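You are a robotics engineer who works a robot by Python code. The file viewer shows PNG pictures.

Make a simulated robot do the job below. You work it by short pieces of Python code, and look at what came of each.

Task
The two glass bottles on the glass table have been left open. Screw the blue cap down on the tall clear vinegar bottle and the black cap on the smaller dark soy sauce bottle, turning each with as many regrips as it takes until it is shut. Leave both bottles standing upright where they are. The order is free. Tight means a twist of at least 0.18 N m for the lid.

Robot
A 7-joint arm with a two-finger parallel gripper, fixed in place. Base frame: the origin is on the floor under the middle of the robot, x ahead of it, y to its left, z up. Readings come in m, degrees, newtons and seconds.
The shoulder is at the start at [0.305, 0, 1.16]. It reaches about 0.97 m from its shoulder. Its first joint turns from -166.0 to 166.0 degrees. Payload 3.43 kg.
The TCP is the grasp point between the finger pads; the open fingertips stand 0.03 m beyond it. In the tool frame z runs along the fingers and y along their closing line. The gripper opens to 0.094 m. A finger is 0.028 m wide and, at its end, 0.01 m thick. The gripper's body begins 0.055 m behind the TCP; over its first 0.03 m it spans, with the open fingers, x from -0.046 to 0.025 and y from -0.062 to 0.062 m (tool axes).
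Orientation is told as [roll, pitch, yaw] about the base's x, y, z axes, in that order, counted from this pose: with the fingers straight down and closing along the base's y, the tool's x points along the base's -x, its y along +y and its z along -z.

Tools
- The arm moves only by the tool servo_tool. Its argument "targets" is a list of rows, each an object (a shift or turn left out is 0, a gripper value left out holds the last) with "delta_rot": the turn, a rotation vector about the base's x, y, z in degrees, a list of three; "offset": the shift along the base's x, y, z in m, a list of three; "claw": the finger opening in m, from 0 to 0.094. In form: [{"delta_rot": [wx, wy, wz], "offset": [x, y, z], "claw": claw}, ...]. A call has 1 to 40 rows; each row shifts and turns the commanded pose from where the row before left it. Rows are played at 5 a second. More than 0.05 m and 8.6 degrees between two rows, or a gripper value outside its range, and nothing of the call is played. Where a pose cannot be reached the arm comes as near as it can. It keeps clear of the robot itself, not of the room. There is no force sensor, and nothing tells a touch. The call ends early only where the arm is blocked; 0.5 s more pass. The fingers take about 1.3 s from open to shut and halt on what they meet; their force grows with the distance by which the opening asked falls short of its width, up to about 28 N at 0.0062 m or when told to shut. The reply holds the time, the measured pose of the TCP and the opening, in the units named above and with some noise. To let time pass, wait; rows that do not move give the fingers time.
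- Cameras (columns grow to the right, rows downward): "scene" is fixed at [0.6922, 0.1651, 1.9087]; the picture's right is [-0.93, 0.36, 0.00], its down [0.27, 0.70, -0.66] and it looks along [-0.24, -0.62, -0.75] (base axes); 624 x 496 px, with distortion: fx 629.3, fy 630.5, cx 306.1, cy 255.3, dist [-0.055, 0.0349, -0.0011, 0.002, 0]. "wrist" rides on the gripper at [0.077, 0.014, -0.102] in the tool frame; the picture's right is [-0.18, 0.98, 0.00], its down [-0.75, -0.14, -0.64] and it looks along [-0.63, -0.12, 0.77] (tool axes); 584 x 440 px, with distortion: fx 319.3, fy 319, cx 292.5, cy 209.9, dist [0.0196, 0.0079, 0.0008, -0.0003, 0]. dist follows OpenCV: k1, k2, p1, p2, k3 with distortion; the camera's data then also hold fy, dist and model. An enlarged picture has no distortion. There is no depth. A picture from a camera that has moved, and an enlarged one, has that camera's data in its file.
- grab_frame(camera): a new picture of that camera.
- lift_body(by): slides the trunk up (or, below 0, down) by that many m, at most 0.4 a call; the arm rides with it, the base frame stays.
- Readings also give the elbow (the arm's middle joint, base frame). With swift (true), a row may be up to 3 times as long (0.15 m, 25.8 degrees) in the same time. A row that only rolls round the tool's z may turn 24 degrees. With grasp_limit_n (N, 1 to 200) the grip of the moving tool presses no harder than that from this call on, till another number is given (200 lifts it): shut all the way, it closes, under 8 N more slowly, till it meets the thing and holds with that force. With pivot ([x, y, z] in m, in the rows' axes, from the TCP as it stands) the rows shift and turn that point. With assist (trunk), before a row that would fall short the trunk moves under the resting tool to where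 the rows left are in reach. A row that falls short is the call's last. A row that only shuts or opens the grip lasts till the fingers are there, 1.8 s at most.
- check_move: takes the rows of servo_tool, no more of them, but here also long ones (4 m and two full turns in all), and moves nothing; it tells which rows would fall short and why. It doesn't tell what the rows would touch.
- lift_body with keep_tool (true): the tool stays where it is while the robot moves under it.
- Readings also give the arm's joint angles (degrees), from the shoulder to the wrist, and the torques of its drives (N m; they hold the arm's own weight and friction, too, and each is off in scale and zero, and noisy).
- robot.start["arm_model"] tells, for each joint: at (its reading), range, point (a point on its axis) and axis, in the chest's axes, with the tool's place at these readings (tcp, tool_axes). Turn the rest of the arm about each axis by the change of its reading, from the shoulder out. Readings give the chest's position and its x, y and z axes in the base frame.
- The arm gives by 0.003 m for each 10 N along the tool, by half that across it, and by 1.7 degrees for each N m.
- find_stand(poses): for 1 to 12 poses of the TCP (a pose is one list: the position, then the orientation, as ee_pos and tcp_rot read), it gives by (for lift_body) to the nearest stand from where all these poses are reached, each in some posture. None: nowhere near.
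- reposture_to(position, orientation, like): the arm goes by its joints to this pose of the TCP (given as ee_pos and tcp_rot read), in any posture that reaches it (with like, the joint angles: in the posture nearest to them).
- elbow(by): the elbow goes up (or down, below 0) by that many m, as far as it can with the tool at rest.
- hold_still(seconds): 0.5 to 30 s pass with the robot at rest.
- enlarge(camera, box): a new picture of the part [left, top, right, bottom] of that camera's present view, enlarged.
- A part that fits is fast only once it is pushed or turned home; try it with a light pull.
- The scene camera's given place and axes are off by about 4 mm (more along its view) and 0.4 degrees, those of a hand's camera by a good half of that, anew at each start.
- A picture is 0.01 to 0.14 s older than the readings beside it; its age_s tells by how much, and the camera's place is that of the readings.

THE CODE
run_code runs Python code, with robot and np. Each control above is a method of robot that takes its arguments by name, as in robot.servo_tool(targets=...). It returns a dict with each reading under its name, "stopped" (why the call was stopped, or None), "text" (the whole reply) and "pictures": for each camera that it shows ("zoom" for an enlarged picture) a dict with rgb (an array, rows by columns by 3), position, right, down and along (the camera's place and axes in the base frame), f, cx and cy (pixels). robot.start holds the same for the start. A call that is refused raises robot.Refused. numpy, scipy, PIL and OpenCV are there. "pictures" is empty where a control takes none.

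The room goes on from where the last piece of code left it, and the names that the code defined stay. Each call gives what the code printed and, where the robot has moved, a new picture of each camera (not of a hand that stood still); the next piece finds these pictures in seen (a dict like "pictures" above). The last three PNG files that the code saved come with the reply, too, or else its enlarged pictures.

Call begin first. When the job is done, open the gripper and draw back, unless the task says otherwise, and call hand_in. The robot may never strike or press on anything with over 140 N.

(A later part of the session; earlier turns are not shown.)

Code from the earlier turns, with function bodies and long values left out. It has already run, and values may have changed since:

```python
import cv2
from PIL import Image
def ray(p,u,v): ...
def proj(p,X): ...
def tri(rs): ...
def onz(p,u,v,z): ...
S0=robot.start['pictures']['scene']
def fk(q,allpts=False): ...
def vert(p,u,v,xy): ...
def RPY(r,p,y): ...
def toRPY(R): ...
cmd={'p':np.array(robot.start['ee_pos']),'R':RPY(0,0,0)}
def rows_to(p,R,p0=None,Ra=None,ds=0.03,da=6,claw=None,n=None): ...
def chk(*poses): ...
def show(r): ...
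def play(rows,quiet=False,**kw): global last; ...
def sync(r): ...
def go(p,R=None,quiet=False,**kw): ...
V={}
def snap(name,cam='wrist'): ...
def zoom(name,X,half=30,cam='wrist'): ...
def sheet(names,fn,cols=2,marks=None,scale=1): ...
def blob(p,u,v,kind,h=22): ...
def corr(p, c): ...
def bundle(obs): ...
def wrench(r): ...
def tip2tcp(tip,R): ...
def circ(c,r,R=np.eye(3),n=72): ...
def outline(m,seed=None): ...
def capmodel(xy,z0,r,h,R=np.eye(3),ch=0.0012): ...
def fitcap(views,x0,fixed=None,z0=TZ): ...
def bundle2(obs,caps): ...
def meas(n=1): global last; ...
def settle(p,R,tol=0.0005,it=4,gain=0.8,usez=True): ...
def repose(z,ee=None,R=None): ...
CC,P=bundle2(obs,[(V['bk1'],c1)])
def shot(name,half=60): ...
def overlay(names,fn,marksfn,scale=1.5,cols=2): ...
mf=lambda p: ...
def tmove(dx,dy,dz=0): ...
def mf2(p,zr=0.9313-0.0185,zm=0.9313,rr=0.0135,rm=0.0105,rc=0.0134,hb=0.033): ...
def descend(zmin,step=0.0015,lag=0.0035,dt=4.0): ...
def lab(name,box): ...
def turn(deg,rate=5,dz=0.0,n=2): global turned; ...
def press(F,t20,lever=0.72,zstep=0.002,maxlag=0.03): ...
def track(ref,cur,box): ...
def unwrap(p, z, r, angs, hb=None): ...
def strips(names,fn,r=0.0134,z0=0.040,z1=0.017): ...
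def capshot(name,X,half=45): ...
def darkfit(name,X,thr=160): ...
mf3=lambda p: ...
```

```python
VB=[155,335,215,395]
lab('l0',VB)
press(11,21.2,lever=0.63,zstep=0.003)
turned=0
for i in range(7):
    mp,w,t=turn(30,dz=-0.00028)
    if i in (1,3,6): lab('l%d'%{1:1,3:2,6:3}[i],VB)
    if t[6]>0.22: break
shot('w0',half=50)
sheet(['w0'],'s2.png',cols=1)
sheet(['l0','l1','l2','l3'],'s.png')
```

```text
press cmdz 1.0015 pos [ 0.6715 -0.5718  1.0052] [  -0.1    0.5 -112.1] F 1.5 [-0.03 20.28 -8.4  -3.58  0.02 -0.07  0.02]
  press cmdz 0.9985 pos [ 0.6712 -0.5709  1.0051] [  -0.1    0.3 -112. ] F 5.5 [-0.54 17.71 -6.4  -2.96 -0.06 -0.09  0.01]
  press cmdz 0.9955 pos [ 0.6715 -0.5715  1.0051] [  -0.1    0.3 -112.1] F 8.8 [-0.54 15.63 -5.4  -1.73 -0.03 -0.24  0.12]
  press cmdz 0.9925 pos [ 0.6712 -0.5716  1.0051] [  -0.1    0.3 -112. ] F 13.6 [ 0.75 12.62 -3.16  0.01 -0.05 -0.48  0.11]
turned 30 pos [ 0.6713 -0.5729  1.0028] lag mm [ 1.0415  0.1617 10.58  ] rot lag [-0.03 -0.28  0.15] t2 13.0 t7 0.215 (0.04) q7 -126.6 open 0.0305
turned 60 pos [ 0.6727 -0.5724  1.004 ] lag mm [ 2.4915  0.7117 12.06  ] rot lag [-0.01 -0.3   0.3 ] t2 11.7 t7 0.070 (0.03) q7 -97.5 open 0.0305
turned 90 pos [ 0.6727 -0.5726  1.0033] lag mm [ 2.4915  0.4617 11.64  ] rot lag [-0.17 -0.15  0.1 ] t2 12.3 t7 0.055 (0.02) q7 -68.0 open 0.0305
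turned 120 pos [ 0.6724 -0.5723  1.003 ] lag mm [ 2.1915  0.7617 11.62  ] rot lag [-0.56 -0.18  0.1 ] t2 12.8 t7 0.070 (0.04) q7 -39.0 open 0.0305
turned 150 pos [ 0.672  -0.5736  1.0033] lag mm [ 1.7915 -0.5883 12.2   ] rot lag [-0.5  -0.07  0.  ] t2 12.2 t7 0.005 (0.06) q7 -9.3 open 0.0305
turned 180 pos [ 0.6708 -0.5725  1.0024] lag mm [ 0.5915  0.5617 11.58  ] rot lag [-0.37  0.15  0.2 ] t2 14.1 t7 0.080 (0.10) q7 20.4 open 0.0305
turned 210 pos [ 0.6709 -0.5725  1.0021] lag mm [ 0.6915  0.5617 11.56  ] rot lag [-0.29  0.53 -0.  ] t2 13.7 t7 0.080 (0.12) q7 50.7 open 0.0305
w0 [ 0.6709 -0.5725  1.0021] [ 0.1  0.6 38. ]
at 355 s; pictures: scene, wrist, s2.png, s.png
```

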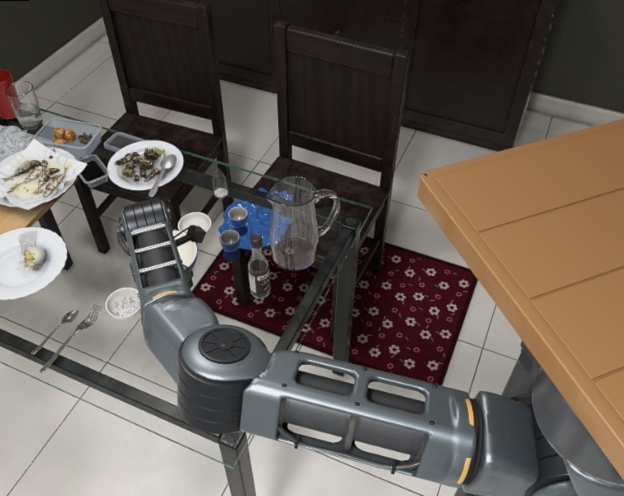

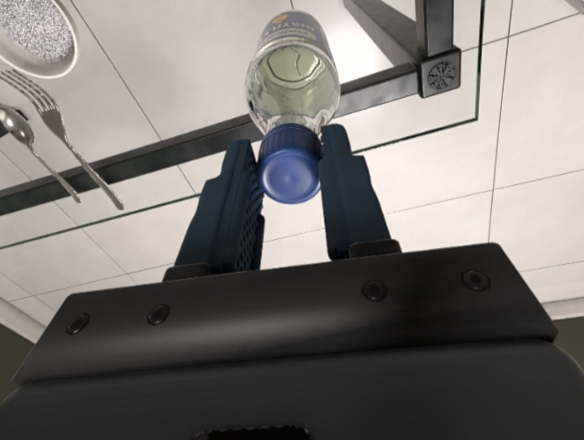

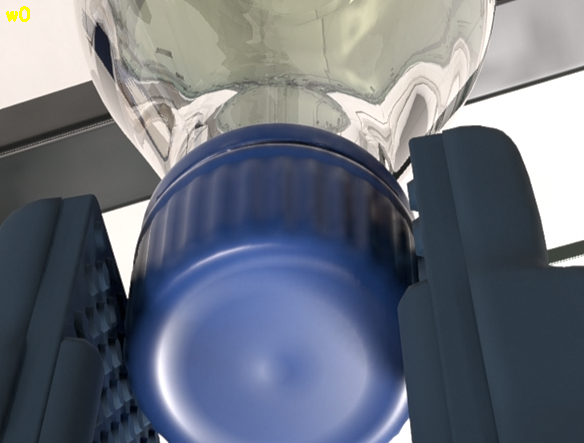

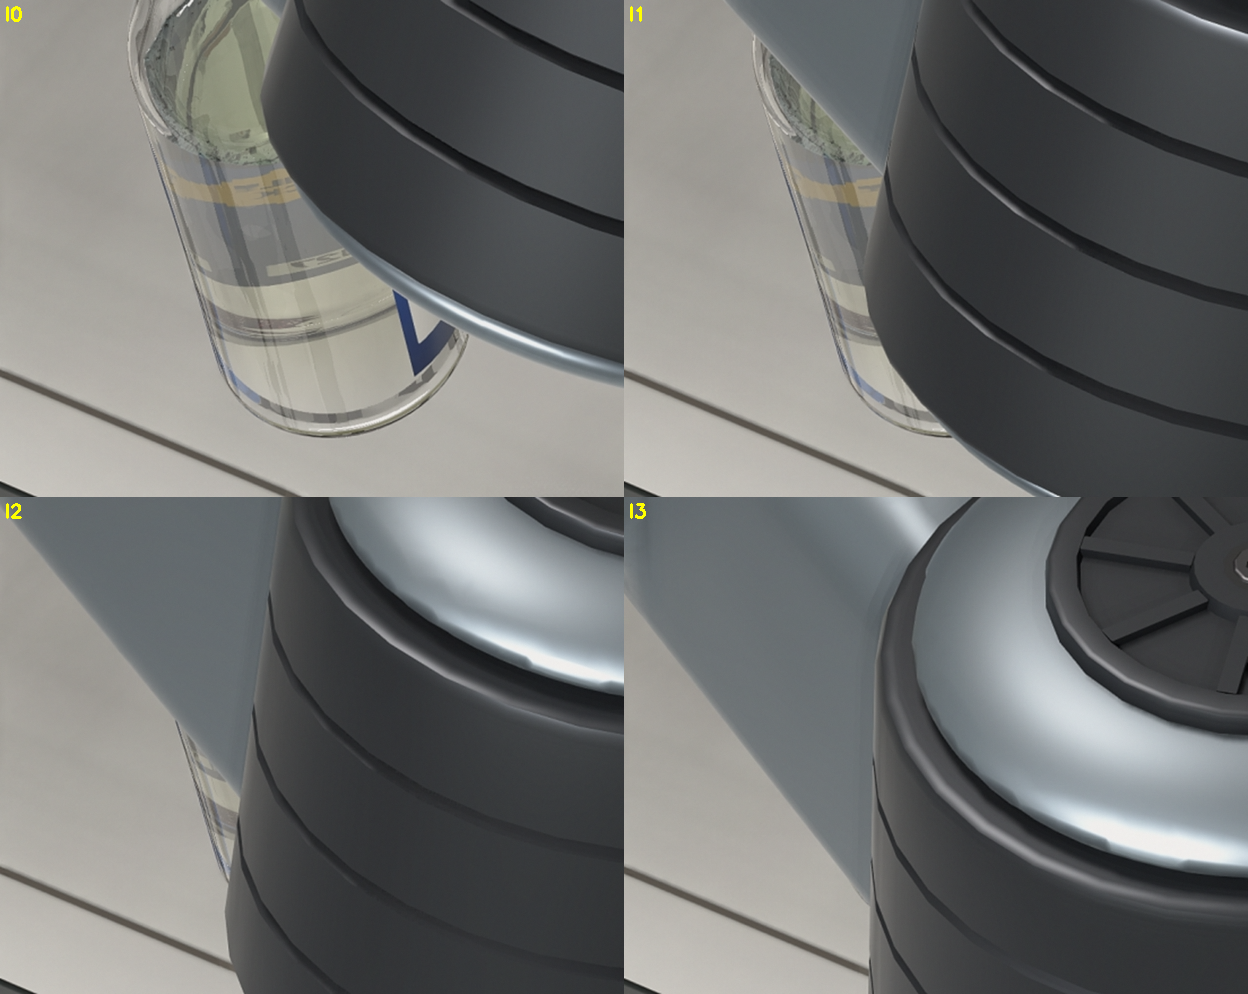

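```python
def wlabel(name,half=38):
    mp,mR,_=meas(1)
    z=zoom(name,[0.6716,-0.5722,0.83],half=half);z['ee']=mp;z['rot']=toRPY(mR);repose(z);V[name+'c']=corr(z,CC)
def wstrips(names,fn,a0=80,a1=280,c=(0.6716,-0.5722),r=0.0312):
    angs=np.radians(np.arange(a0,a1,0.2));zs=np.linspace(0.87,0.755,150);ims=[]
    for n in names:
        p=V[n]
        pts=np.array([[c[0]+r*np.cos(a),c[1]+r*np.sin(a),zz] for zz in zs for a in angs])
        uv=proj(p,pts).reshape(len(zs),len(angs),2).astype(np.float32)
        g=cv2.remap(np.ascontiguousarray(p['rgb']),uv[...,0],uv[...,1],cv2.INTER_CUBIC)
        az=np.arctan2(p['position'][1]-c[1],p['position'][0]-c[0]);g[:,np.cos(angs-az)<0.42]=0
        for a in range(0,g.shape[1],50): cv2.line(g,(a,140),(a,150),(255,0,0),1)
        cv2.putText(g,n,(5,20),0,0.6,(255,255,0),2);ims.append(g)
    Image.fromarray(np.vstack(ims)).save(fn)
for n in ('vq45_full','vy0_full'): V[n+'c']=corr(V[n],CC)
wlabel('m0')
press(19,21.2,lever=0.63,zstep=0.003)
names=['vq45_fullc','vy0_fullc','m0c']
for i in range(6):
    mp,w,t=turn(12,rate=4,dz=-0.0001,n=1);wlabel('m%d'%(i+1));names.append('m%dc'%(i+1))
    if t[6]>0.2: break
wstrips(names,'s.png')
```

```text
press cmdz 0.9905 pos [ 0.6709 -0.5725  1.0021] [ 0.1  0.6 38. ] F 11.6 [-1.09 13.9  -4.27 -0.31  0.31 -0.12 -0.06]
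  press cmdz 0.9875 pos [ 0.6704 -0.5733  1.0027] [ 0.1  0.7 37.9] F 16.3 [-1.52 10.9  -2.68  0.68  0.31 -0.14  0.07]
  press cmdz 0.9845 pos [ 0.6705 -0.5734  1.0027] [ 0.1  0.7 38. ] F 18.3 [-1.    9.66 -0.31  0.26  0.69 -0.36  0.02]
  press cmdz 0.9815 pos [ 0.6702 -0.5733  1.0026] [ 0.   0.7 38. ] F 22.8 [ 0.1   6.83  1.61  1.43  0.17 -0.41  0.04]
turned 222 pos [ 0.6707 -0.5735  1.0024] lag mm [ 0.4915 -0.4383 20.96  ] rot lag [-0.36  0.27  0.1 ] t2 7.3 t7 0.180 (0.21) q7 62.3 open 0.0305
turned 234 pos [ 0.6719 -0.5717  1.0013] lag mm [ 1.6915  1.3617 19.96  ] rot lag [-0.17  0.27  0.2 ] t2 7.1 t7 0.110 (0.07) q7 74.2 open 0.0305
turned 246 pos [ 0.6722 -0.5716  1.001 ] lag mm [ 1.9915  1.4617 19.76  ] rot lag [-0.2   0.09  0.1 ] t2 7.0 t7 0.090 (0.04) q7 86.0 open 0.0305
turned 258 pos [ 0.6723 -0.5717  1.0019] lag mm [ 2.0915  1.3617 20.76  ] rot lag [-0.18  0.13  0.5 ] t2 6.5 t7 0.270 (0.22) q7 97.6 open 0.0305
at 367 s; pictures: scene, wrist, s.png
```

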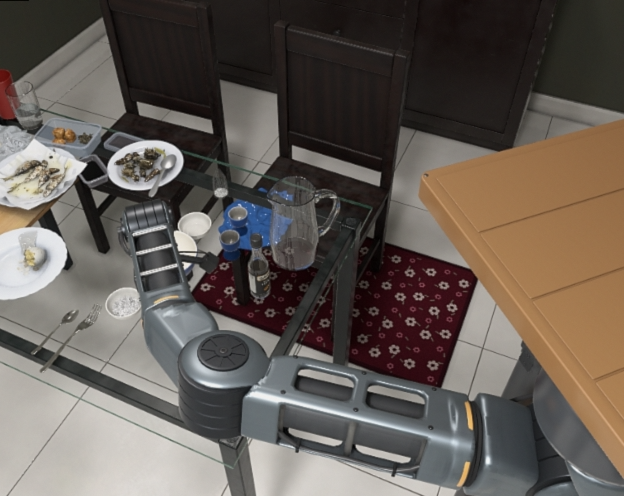

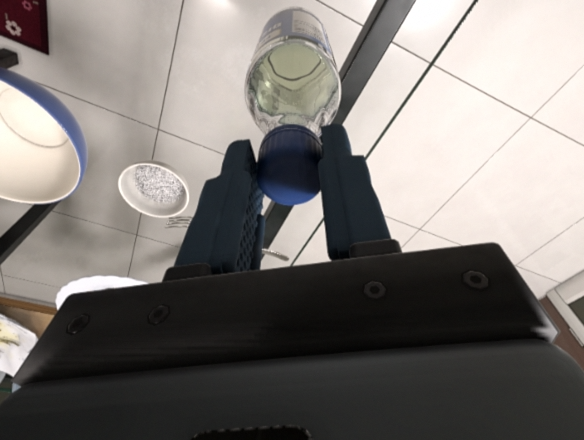

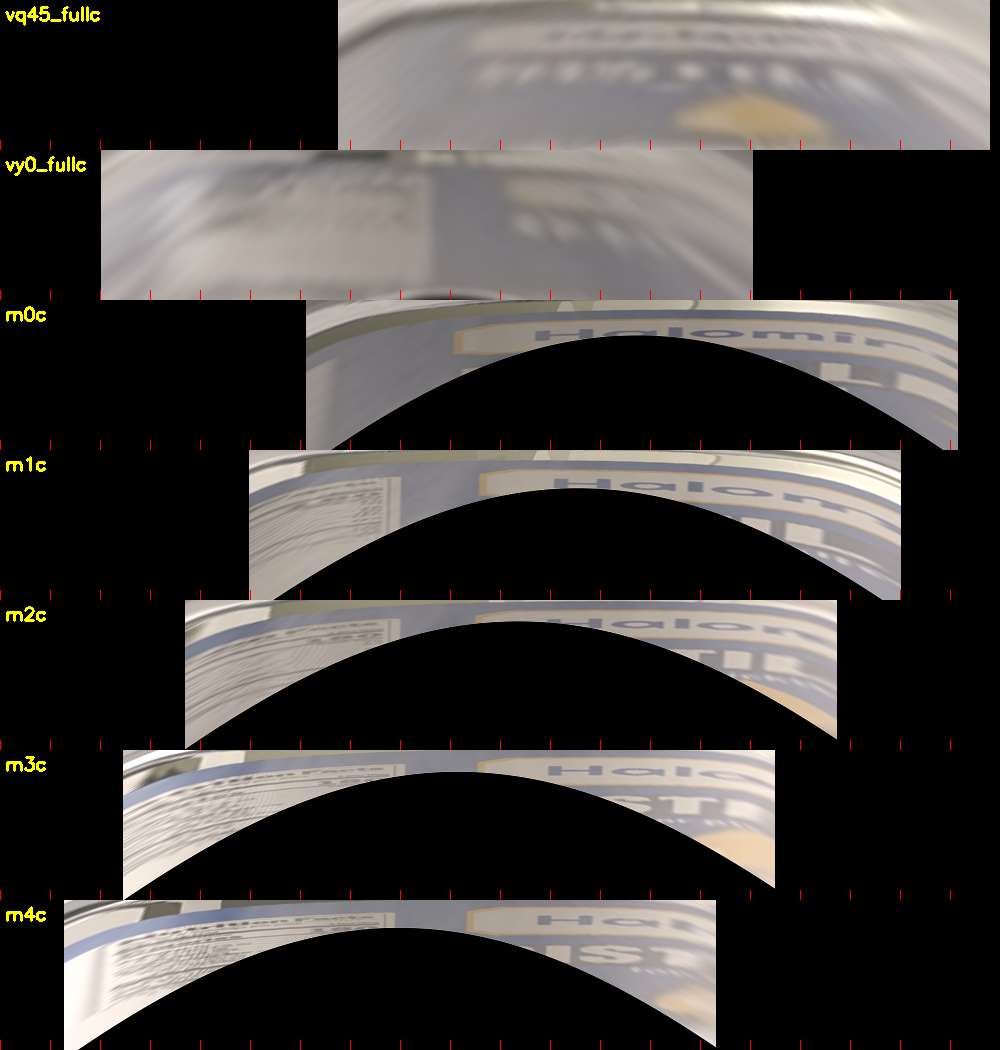

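```python
def wlabel(name,half=38):
    mp,mR,_=meas(1)
    z=zoom(name,[0.6716,-0.5722,0.74],half=half);z['ee']=mp;z['rot']=toRPY(mR);repose(z);V[name+'c']=corr(z,CC)
tmove(0,0,-0.002)
wlabel('m0');names=['m0c'];shot('x_',half=45);n2=['x_c']
hi=0
for i in range(7):
    mp,w,t=turn(5,rate=5,n=1);wlabel('m%d'%(i+1));names.append('m%dc'%(i+1));shot('x%d'%i,half=45);n2.append('x%dc'%i)
    hi+=t[6]>0.36
    if hi>=2: break
wstrips(names,'s.png',a0=60,a1=240);strips(n2,'s2.png',r=0.0153,z0=0.041)
```

```text
x_ [ 0.6725 -0.572   1.0016] [-0.1  -0.05 -9.75]
turned 263 pos [ 0.6731 -0.5715  1.0001] lag mm [ 2.8915  1.5617 20.96  ] rot lag [-0.17  0.15  0.3 ] t2 5.8 t7 0.330 (0.31) q7 103.0 open 0.0305
x0 [ 0.6731 -0.5715  1.    ] [ -0.2   0.2 -14.8]
turned 268 pos [ 0.6748 -0.5719  0.9993] lag mm [ 4.5915  1.1617 20.16  ] rot lag [-0.19  0.07  0.5 ] t2 5.6 t7 0.210 (0.27) q7 107.9 open 0.0305
x1 [ 0.6748 -0.5719  0.9992] [ -0.2   0.1 -19.6]
turned 273 pos [ 0.6737 -0.5735  1.0006] lag mm [ 3.4915 -0.4383 21.46  ] rot lag [ 0.09 -0.04  0.4 ] t2 5.8 t7 0.360 (0.20) q7 113.0 open 0.0305
x2 [ 0.6737 -0.5735  1.0005] [  0.1   0.  -24.7]
turned 278 pos [ 0.6728 -0.5737  1.0006] lag mm [ 2.5915 -0.6383 21.46  ] rot lag [-0.32 -0.16  0.5 ] t2 5.4 t7 0.260 (0.37) q7 117.6 open 0.0305
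x3 [ 0.6728 -0.5738  1.0004] [ -0.2  -0.5 -29.4]
turned 283 pos [ 0.6731 -0.5738  0.999 ] lag mm [ 2.8915 -0.7383 19.86  ] rot lag [-0.39 -0.21  0.5 ] t2 6.5 t7 0.380 (0.36) q7 122.6 open 0.0305
x4 [ 0.6731 -0.5738  0.9989] [ -0.1  -0.3 -34.6]
turned 288 pos [ 0.6731 -0.5737  0.9986] lag mm [ 2.8915 -0.6383 19.46  ] rot lag [-0.32 -0.38  0.6 ] t2 6.0 t7 0.520 (0.41) q7 127.5 open 0.0305
x5 [ 0.6731 -0.5737  0.9985] [  0.05  -0.5  -39.65]
at 385 s; pictures: scene, wrist, s.png, s2.png
```

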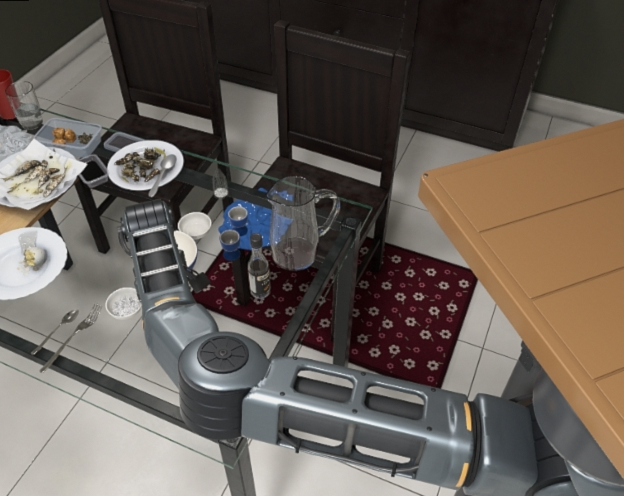

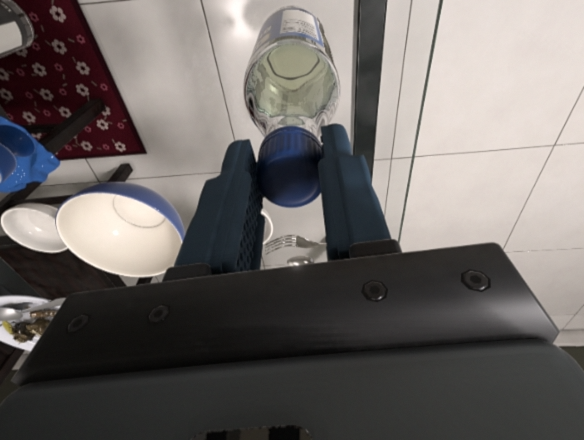

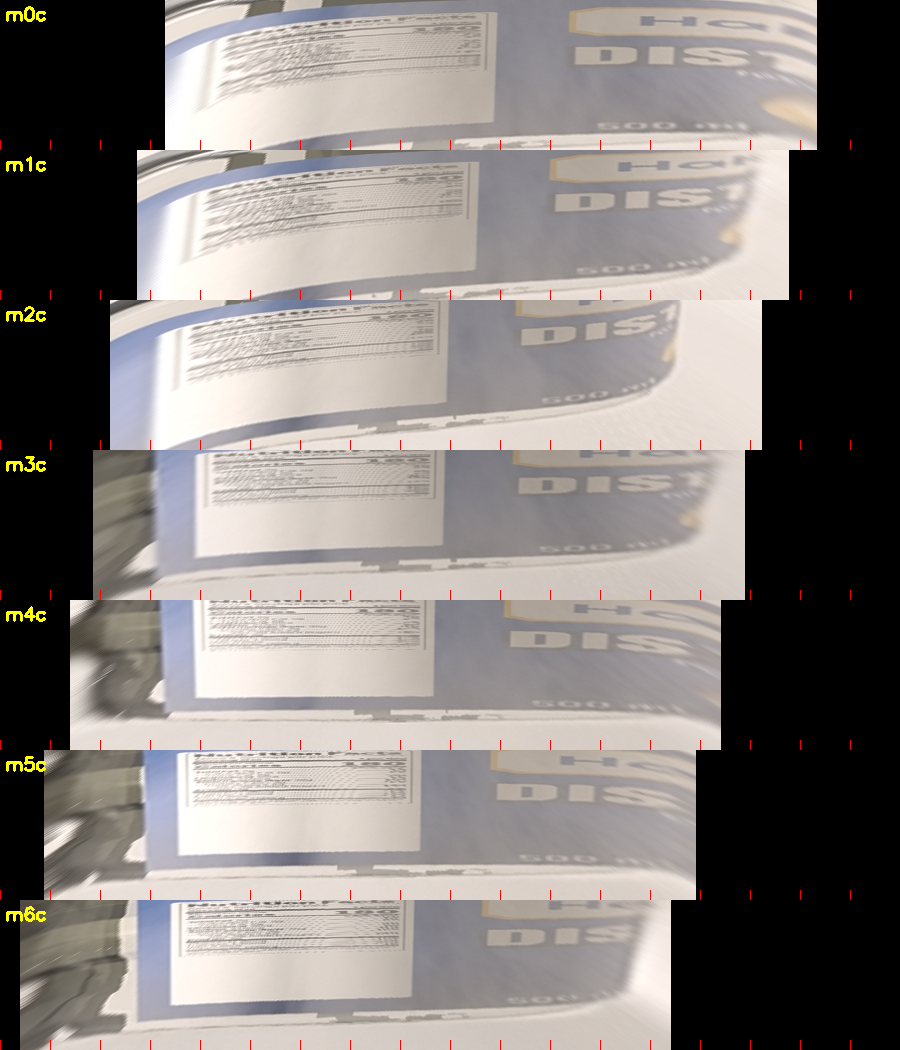

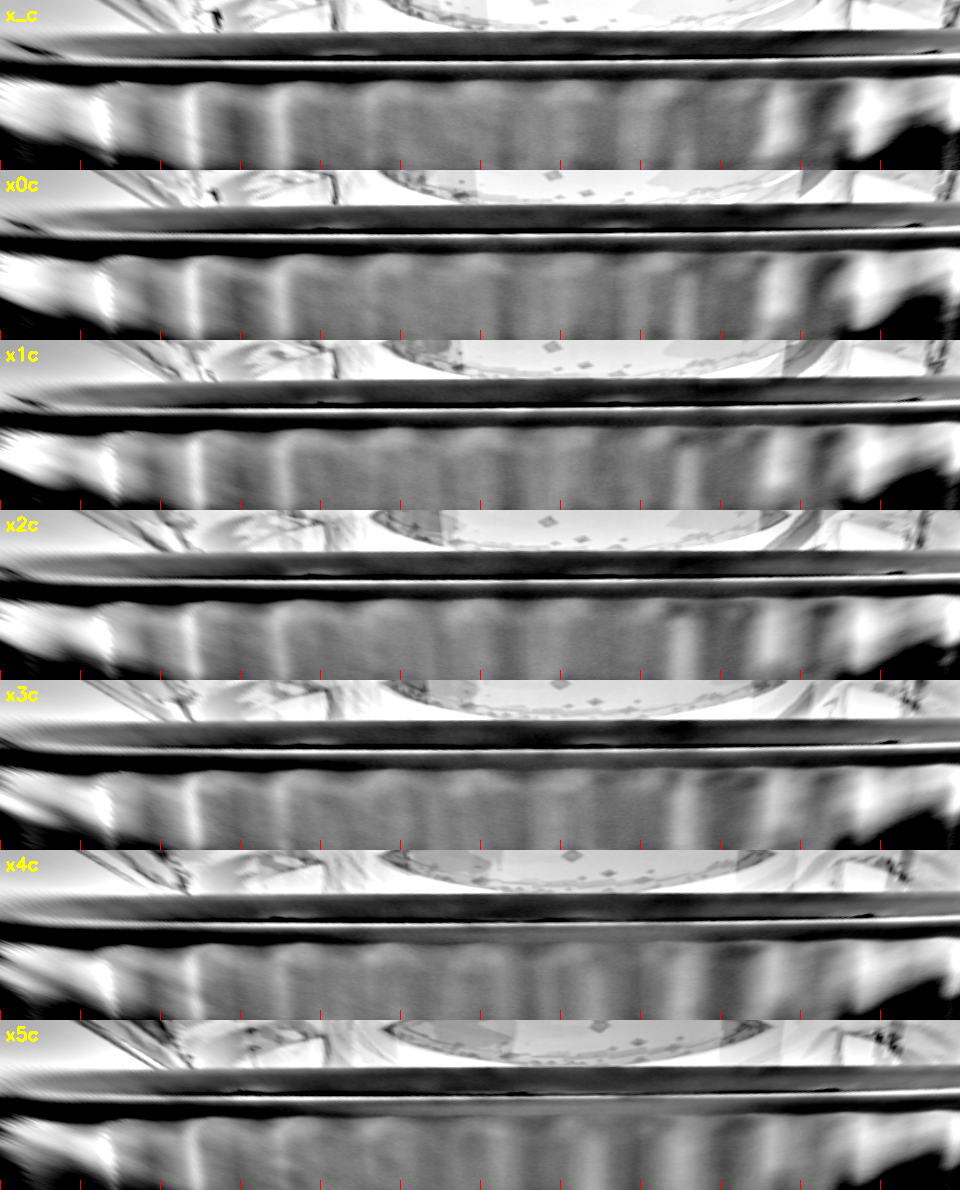

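```python
mp,mR,t=meas(3);print('held',t)
go([cmd['p'][0]+0.0005,cmd['p'][1],0.997],ds=0.004)
mp,mR,t=meas(3);print('unloaded',mp,t)
shot('z0',half=60)
go([cmd['p'][0],cmd['p'][1],1.0085],ds=0.002)
mp,mR,t=meas(3);print('lifted',mp,t)
shot('z1',half=60)
sheet(['z0','z1'],'s.png')
```

```text
held [ 0.2767  6.83    1.4433  2.13   -0.2333 -0.0533  0.3633]
t 388.1 pos [0.6718, -0.572, 0.9987] rot [0.2, 0.7, -40.0] open 0.0305 stop None
  q [27.3, 93.5, 102.9, 65.8, 81.1, 80.1, 128.0] tau [-0.04, 23.82, -14.47, -0.65, -0.06, 0.01, 0.09] elbow [0.6419, -0.219, 1.2648] chest [0.3072, -0.0011, 1.2481]
unloaded [ 0.672  -0.5723  0.999 ] [ -0.1467  24.1733 -13.97    -0.8167  -0.1533   0.0667   0.0633]
z0 [ 0.672  -0.5723  0.9988] [  0.1   0.4 -40. ]
t 392.2 pos [0.6717, -0.5725, 1.0096] rot [0.1, 0.4, -40.0] open 0.0305 stop None
  q [27.3, 94.2, 102.5, 66.0, 80.8, 80.7, 127.9] tau [0.15, 24.29, -14.23, -1.71, -0.09, 0.13, 0.16] elbow [0.6461, -0.2165, 1.2722] chest [0.3072, -0.0011, 1.2483]
lifted [ 0.6717 -0.5725  1.0095] [ -0.1433  24.1467 -14.38    -0.9633  -0.1367   0.1133   0.06  ]
z1 [ 0.6717 -0.5725  1.0095] [  0.1   0.4 -40. ]
at 395 s; pictures: scene, wrist, s.png
```

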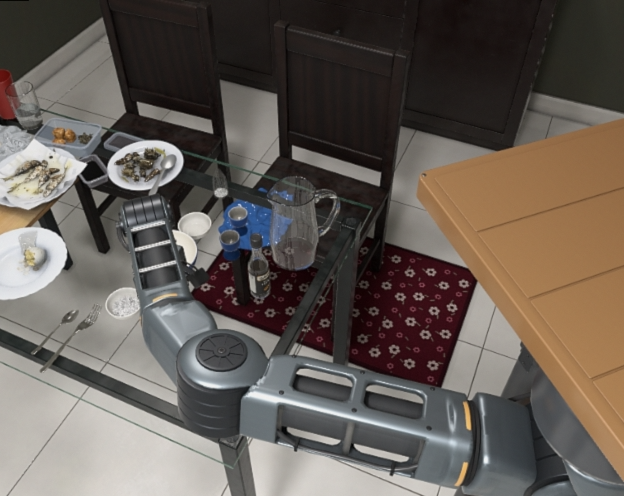

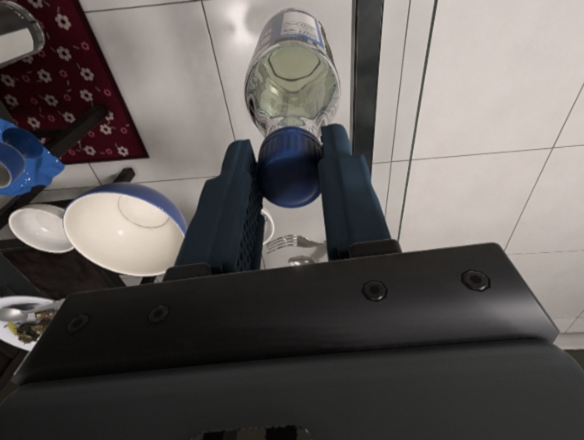

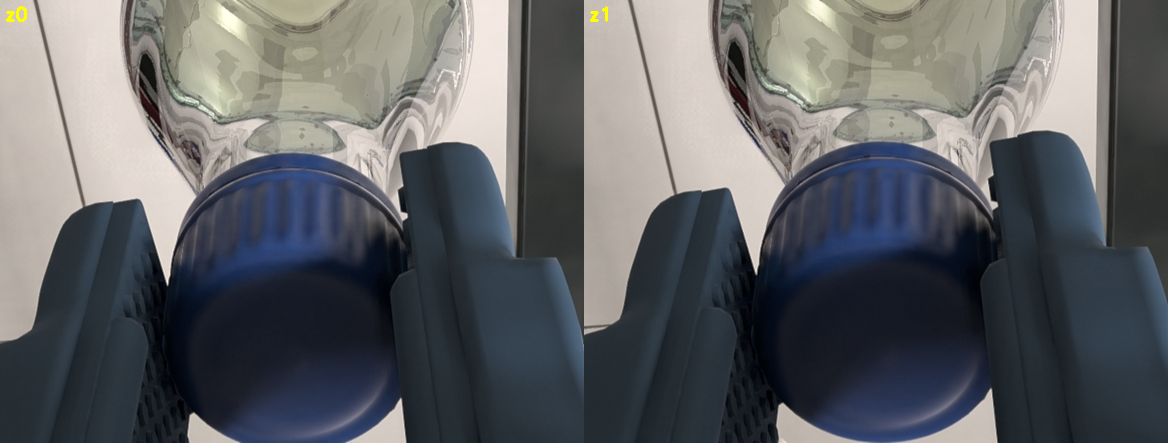

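```python
play([{'delta_rot':[0,0,19/6]}]*6)
go([cmd['p'][0],cmd['p'][1],0.999],ds=0.002)
for i in range(7):
    tmove(0,0,-0.001);mp,mR,t=meas(1);print(round(cmd['p'][2],4),mp,t)
    if t[1]<21.8: break
play([{'claw':0.055}],quiet=True);play([{}],quiet=True)
shot('z2',half=60)
go(cmd['p']+[0,0,0.08],ds=0.015)
go([0.50,-0.55,1.12],RPY(0,0,-30))
go([0.25,-0.50,1.20],RPY(0,0,0),claw=0.094)
lab('l1',[150,290,250,410]);lab('l2',[210,215,310,315])
sheet(['l1','l2','z2'],'s.png',cols=3)
```

```text
t 396.3 pos [0.6729, -0.5718, 1.0099] rot [0.3, 0.4, -20.8] open 0.0305 stop None
  q [27.3, 94.6, 103.2, 65.9, 80.0, 80.3, 108.9] tau [-0.41, 24.94, -14.23, -0.65, -0.05, 0.07, 0.05] elbow [0.6446, -0.2191, 1.2745] chest [0.3073, -0.0011, 1.2483]
t 397.8 pos [0.6715, -0.5732, 1.0027] rot [0.3, 0.5, -20.9] open 0.0305 stop None
  q [27.6, 94.1, 103.4, 65.7, 80.4, 79.9, 108.9] tau [-0.41, 23.87, -14.37, -1.23, -0.02, -0.07, -0.04] elbow [0.6439, -0.2212, 1.2688] chest [0.3072, -0.0011, 1.2483]
0.998 [ 0.6736 -0.5738  1.0019] [ -0.96  23.21 -14.23  -0.8   -0.07  -0.04   0.07]
0.997 [ 0.6735 -0.5719  1.0016] [ -0.79  23.6  -14.25  -0.41  -0.07   0.11   0.06]
0.996 [ 0.6722 -0.5726  0.9996] [ -0.53  24.43 -14.64  -1.14  -0.08   0.17   0.16]
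0.995 [ 0.672  -0.5717  0.9992] [  0.39  22.48 -13.06  -0.59  -0.34   0.08   0.08]
0.994 [ 0.6726 -0.5726  0.9998] [ -0.52  21.98 -12.67  -0.56  -0.12   0.1    0.07]
0.993 [ 0.6726 -0.573   0.9998] [ -0.79  20.64 -11.37  -0.44  -0.09  -0.09   0.07]
z2 [ 0.6727 -0.5728  0.9982] [  0.1   0.6 -20.8]
t 407.8 pos [0.6736, -0.5718, 1.0775] rot [0.0, 0.6, -20.8] open 0.0554 stop None
  q [27.0, 100.0, 101.1, 65.9, 75.9, 84.2, 109.6] tau [-0.66, 20.06, -10.73, -1.26, -0.25, 0.16, 0.09] elbow [0.6403, -0.2129, 1.3125] chest [0.307, -0.0008, 1.2481]
t 409.4 pos [0.5007, -0.5511, 1.1249] rot [0.0, 0.0, -29.7] open 0.0554 stop None
  q [28.2, 106.4, 96.2, 90.7, 73.6, 84.0, 92.7] tau [-1.08, 16.97, -12.6, -1.3, -0.04, 0.14, 0.12] elbow [0.6276, -0.2185, 1.3604] chest [0.3069, -0.0007, 1.2481]
t 411.8 pos [0.251, -0.4983, 1.2019] rot [0.3, 0.5, 0.3] open 0.0942 stop None
  q [44.7, 109.7, 83.4, 105.0, 69.0, 90.7, 28.7] tau [0.24, 15.02, -13.25, -2.11, -0.18, 0.01, -0.02] elbow [0.5477, -0.2917, 1.3904] chest [0.3067, -0.0009, 1.248]
at 412 s; pictures: scene, wrist, s.png
```

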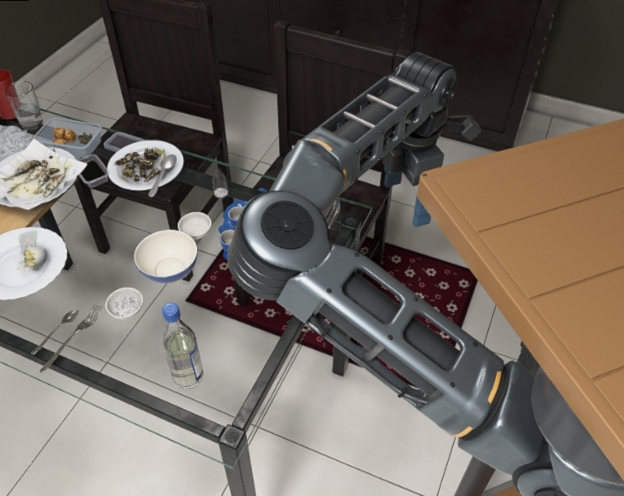

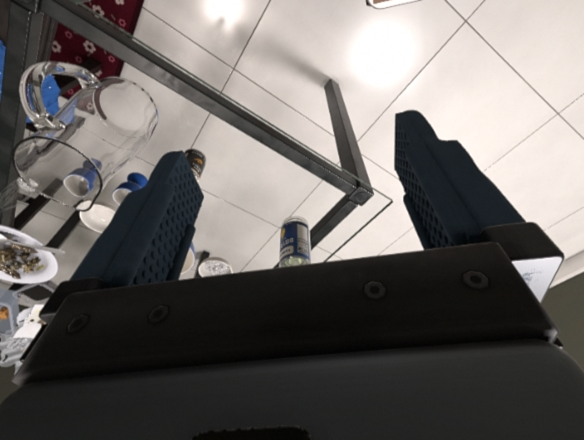

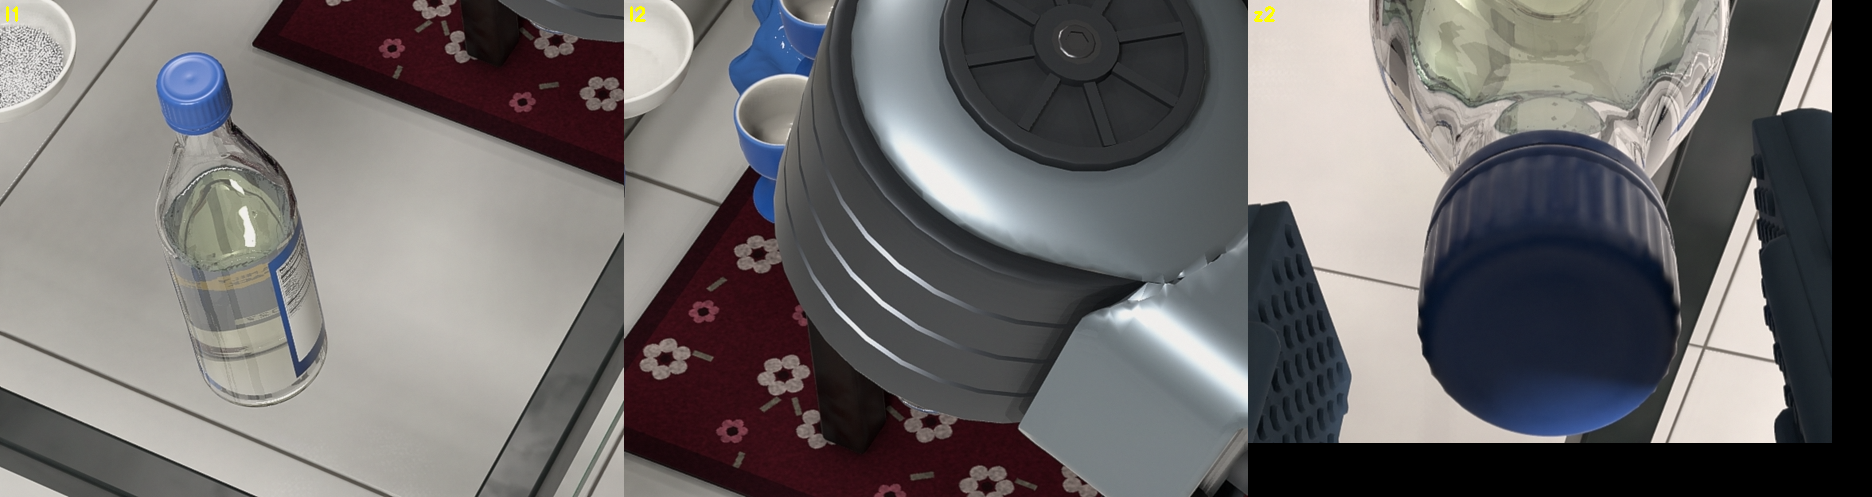

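```python
go([0.155,-0.479,1.222],RPY(0,0,0))
r=robot.lift_body(by=-0.088,keep_tool=True);show(r)
r=robot.hold_still(seconds=2)
V['S0']=S0;snap('Send','scene')
lab('l1',[150,290,250,410]);lab('l2',[215,220,305,305])
sheet(['S0','Send','l1','l2'],'s.png')
```

```text
t 413.1 pos [0.1558, -0.4757, 1.2274] rot [0.2, 0.3, 0.1] open 0.0942 stop None
  q [56.1, 110.6, 80.4, 103.5, 67.5, 93.8, 17.7] tau [-0.43, 15.7, -12.02, -2.84, -0.13, -0.02, 0.07] elbow [0.4826, -0.3298, 1.3972] chest [0.3069, -0.0011, 1.245]
t 415.0 pos [0.1567, -0.4772, 1.2289] rot [0.2, 0.4, 0.1] open 0.0942 stop None
  q [57.1, 116.0, 74.6, 95.8, 61.8, 100.9, 20.7] tau [-0.63, 14.75, -11.0, -2.32, -0.08, -0.1, -0.01] elbow [0.466, -0.3212, 1.3485] chest [0.3067, -0.0012, 1.161]
at 417 s; pictures: scene, wrist, s.png
```

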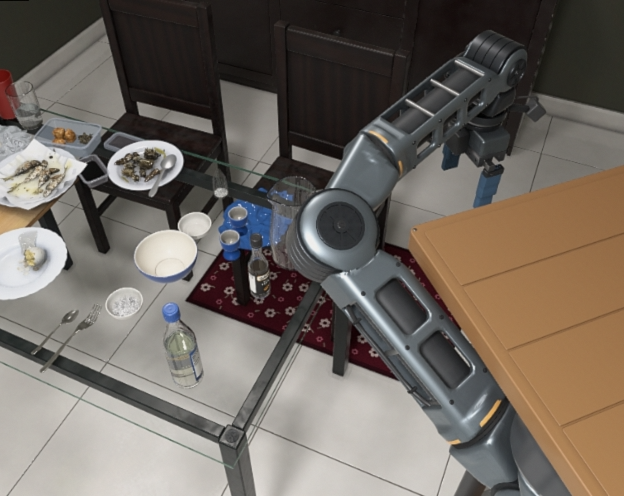

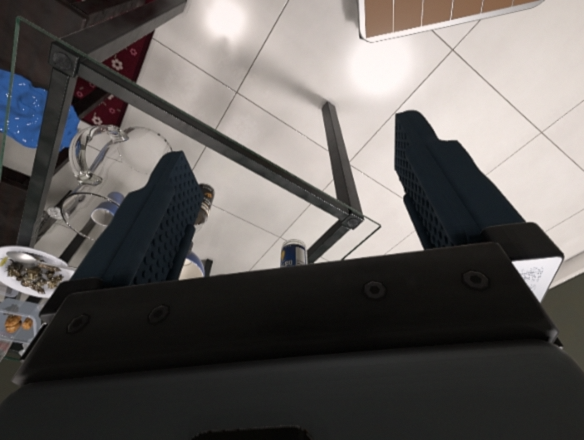

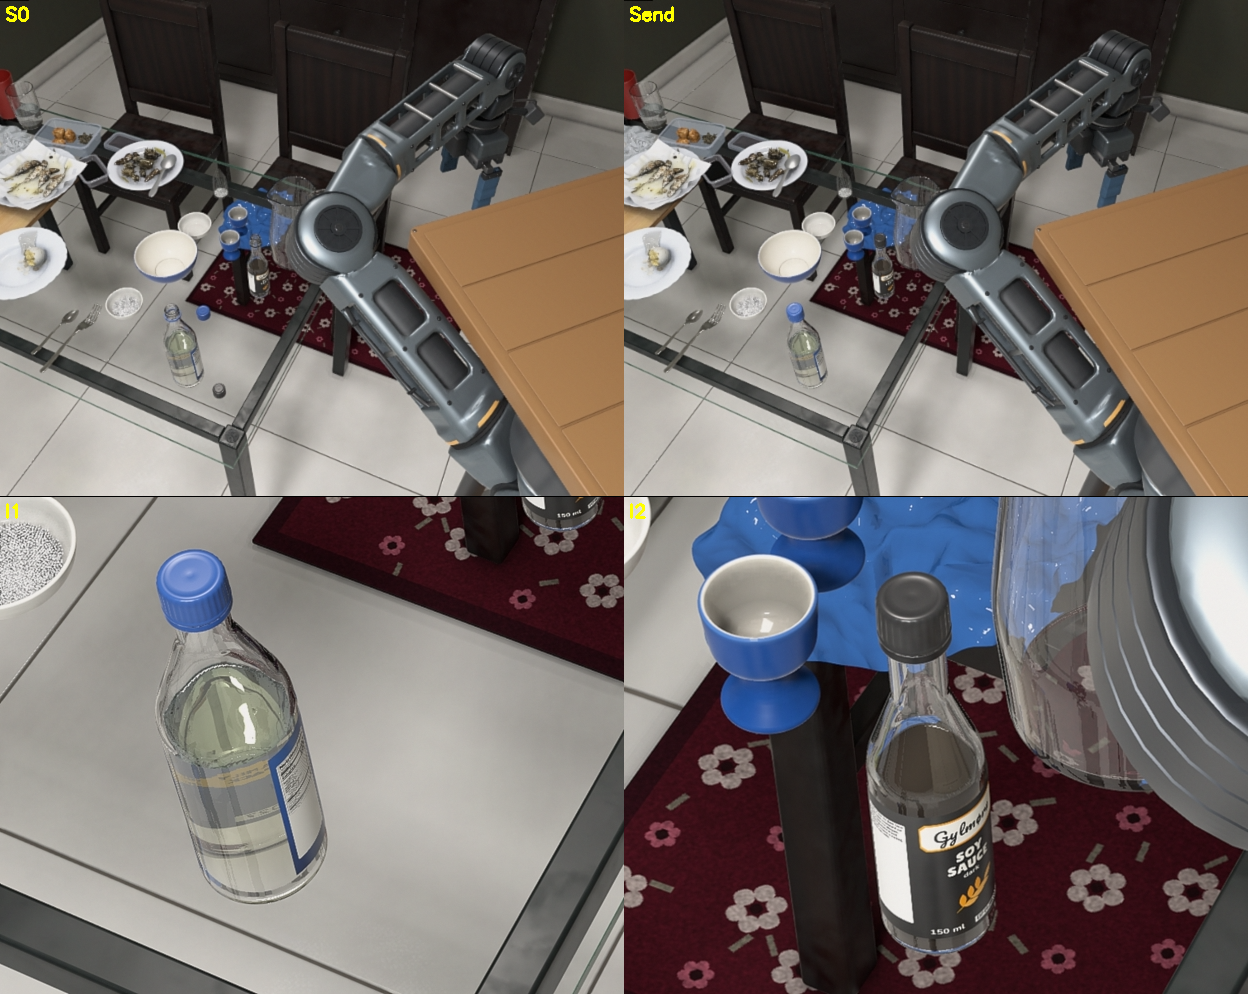

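Request:
hand_in()

```text
Handed in.
```

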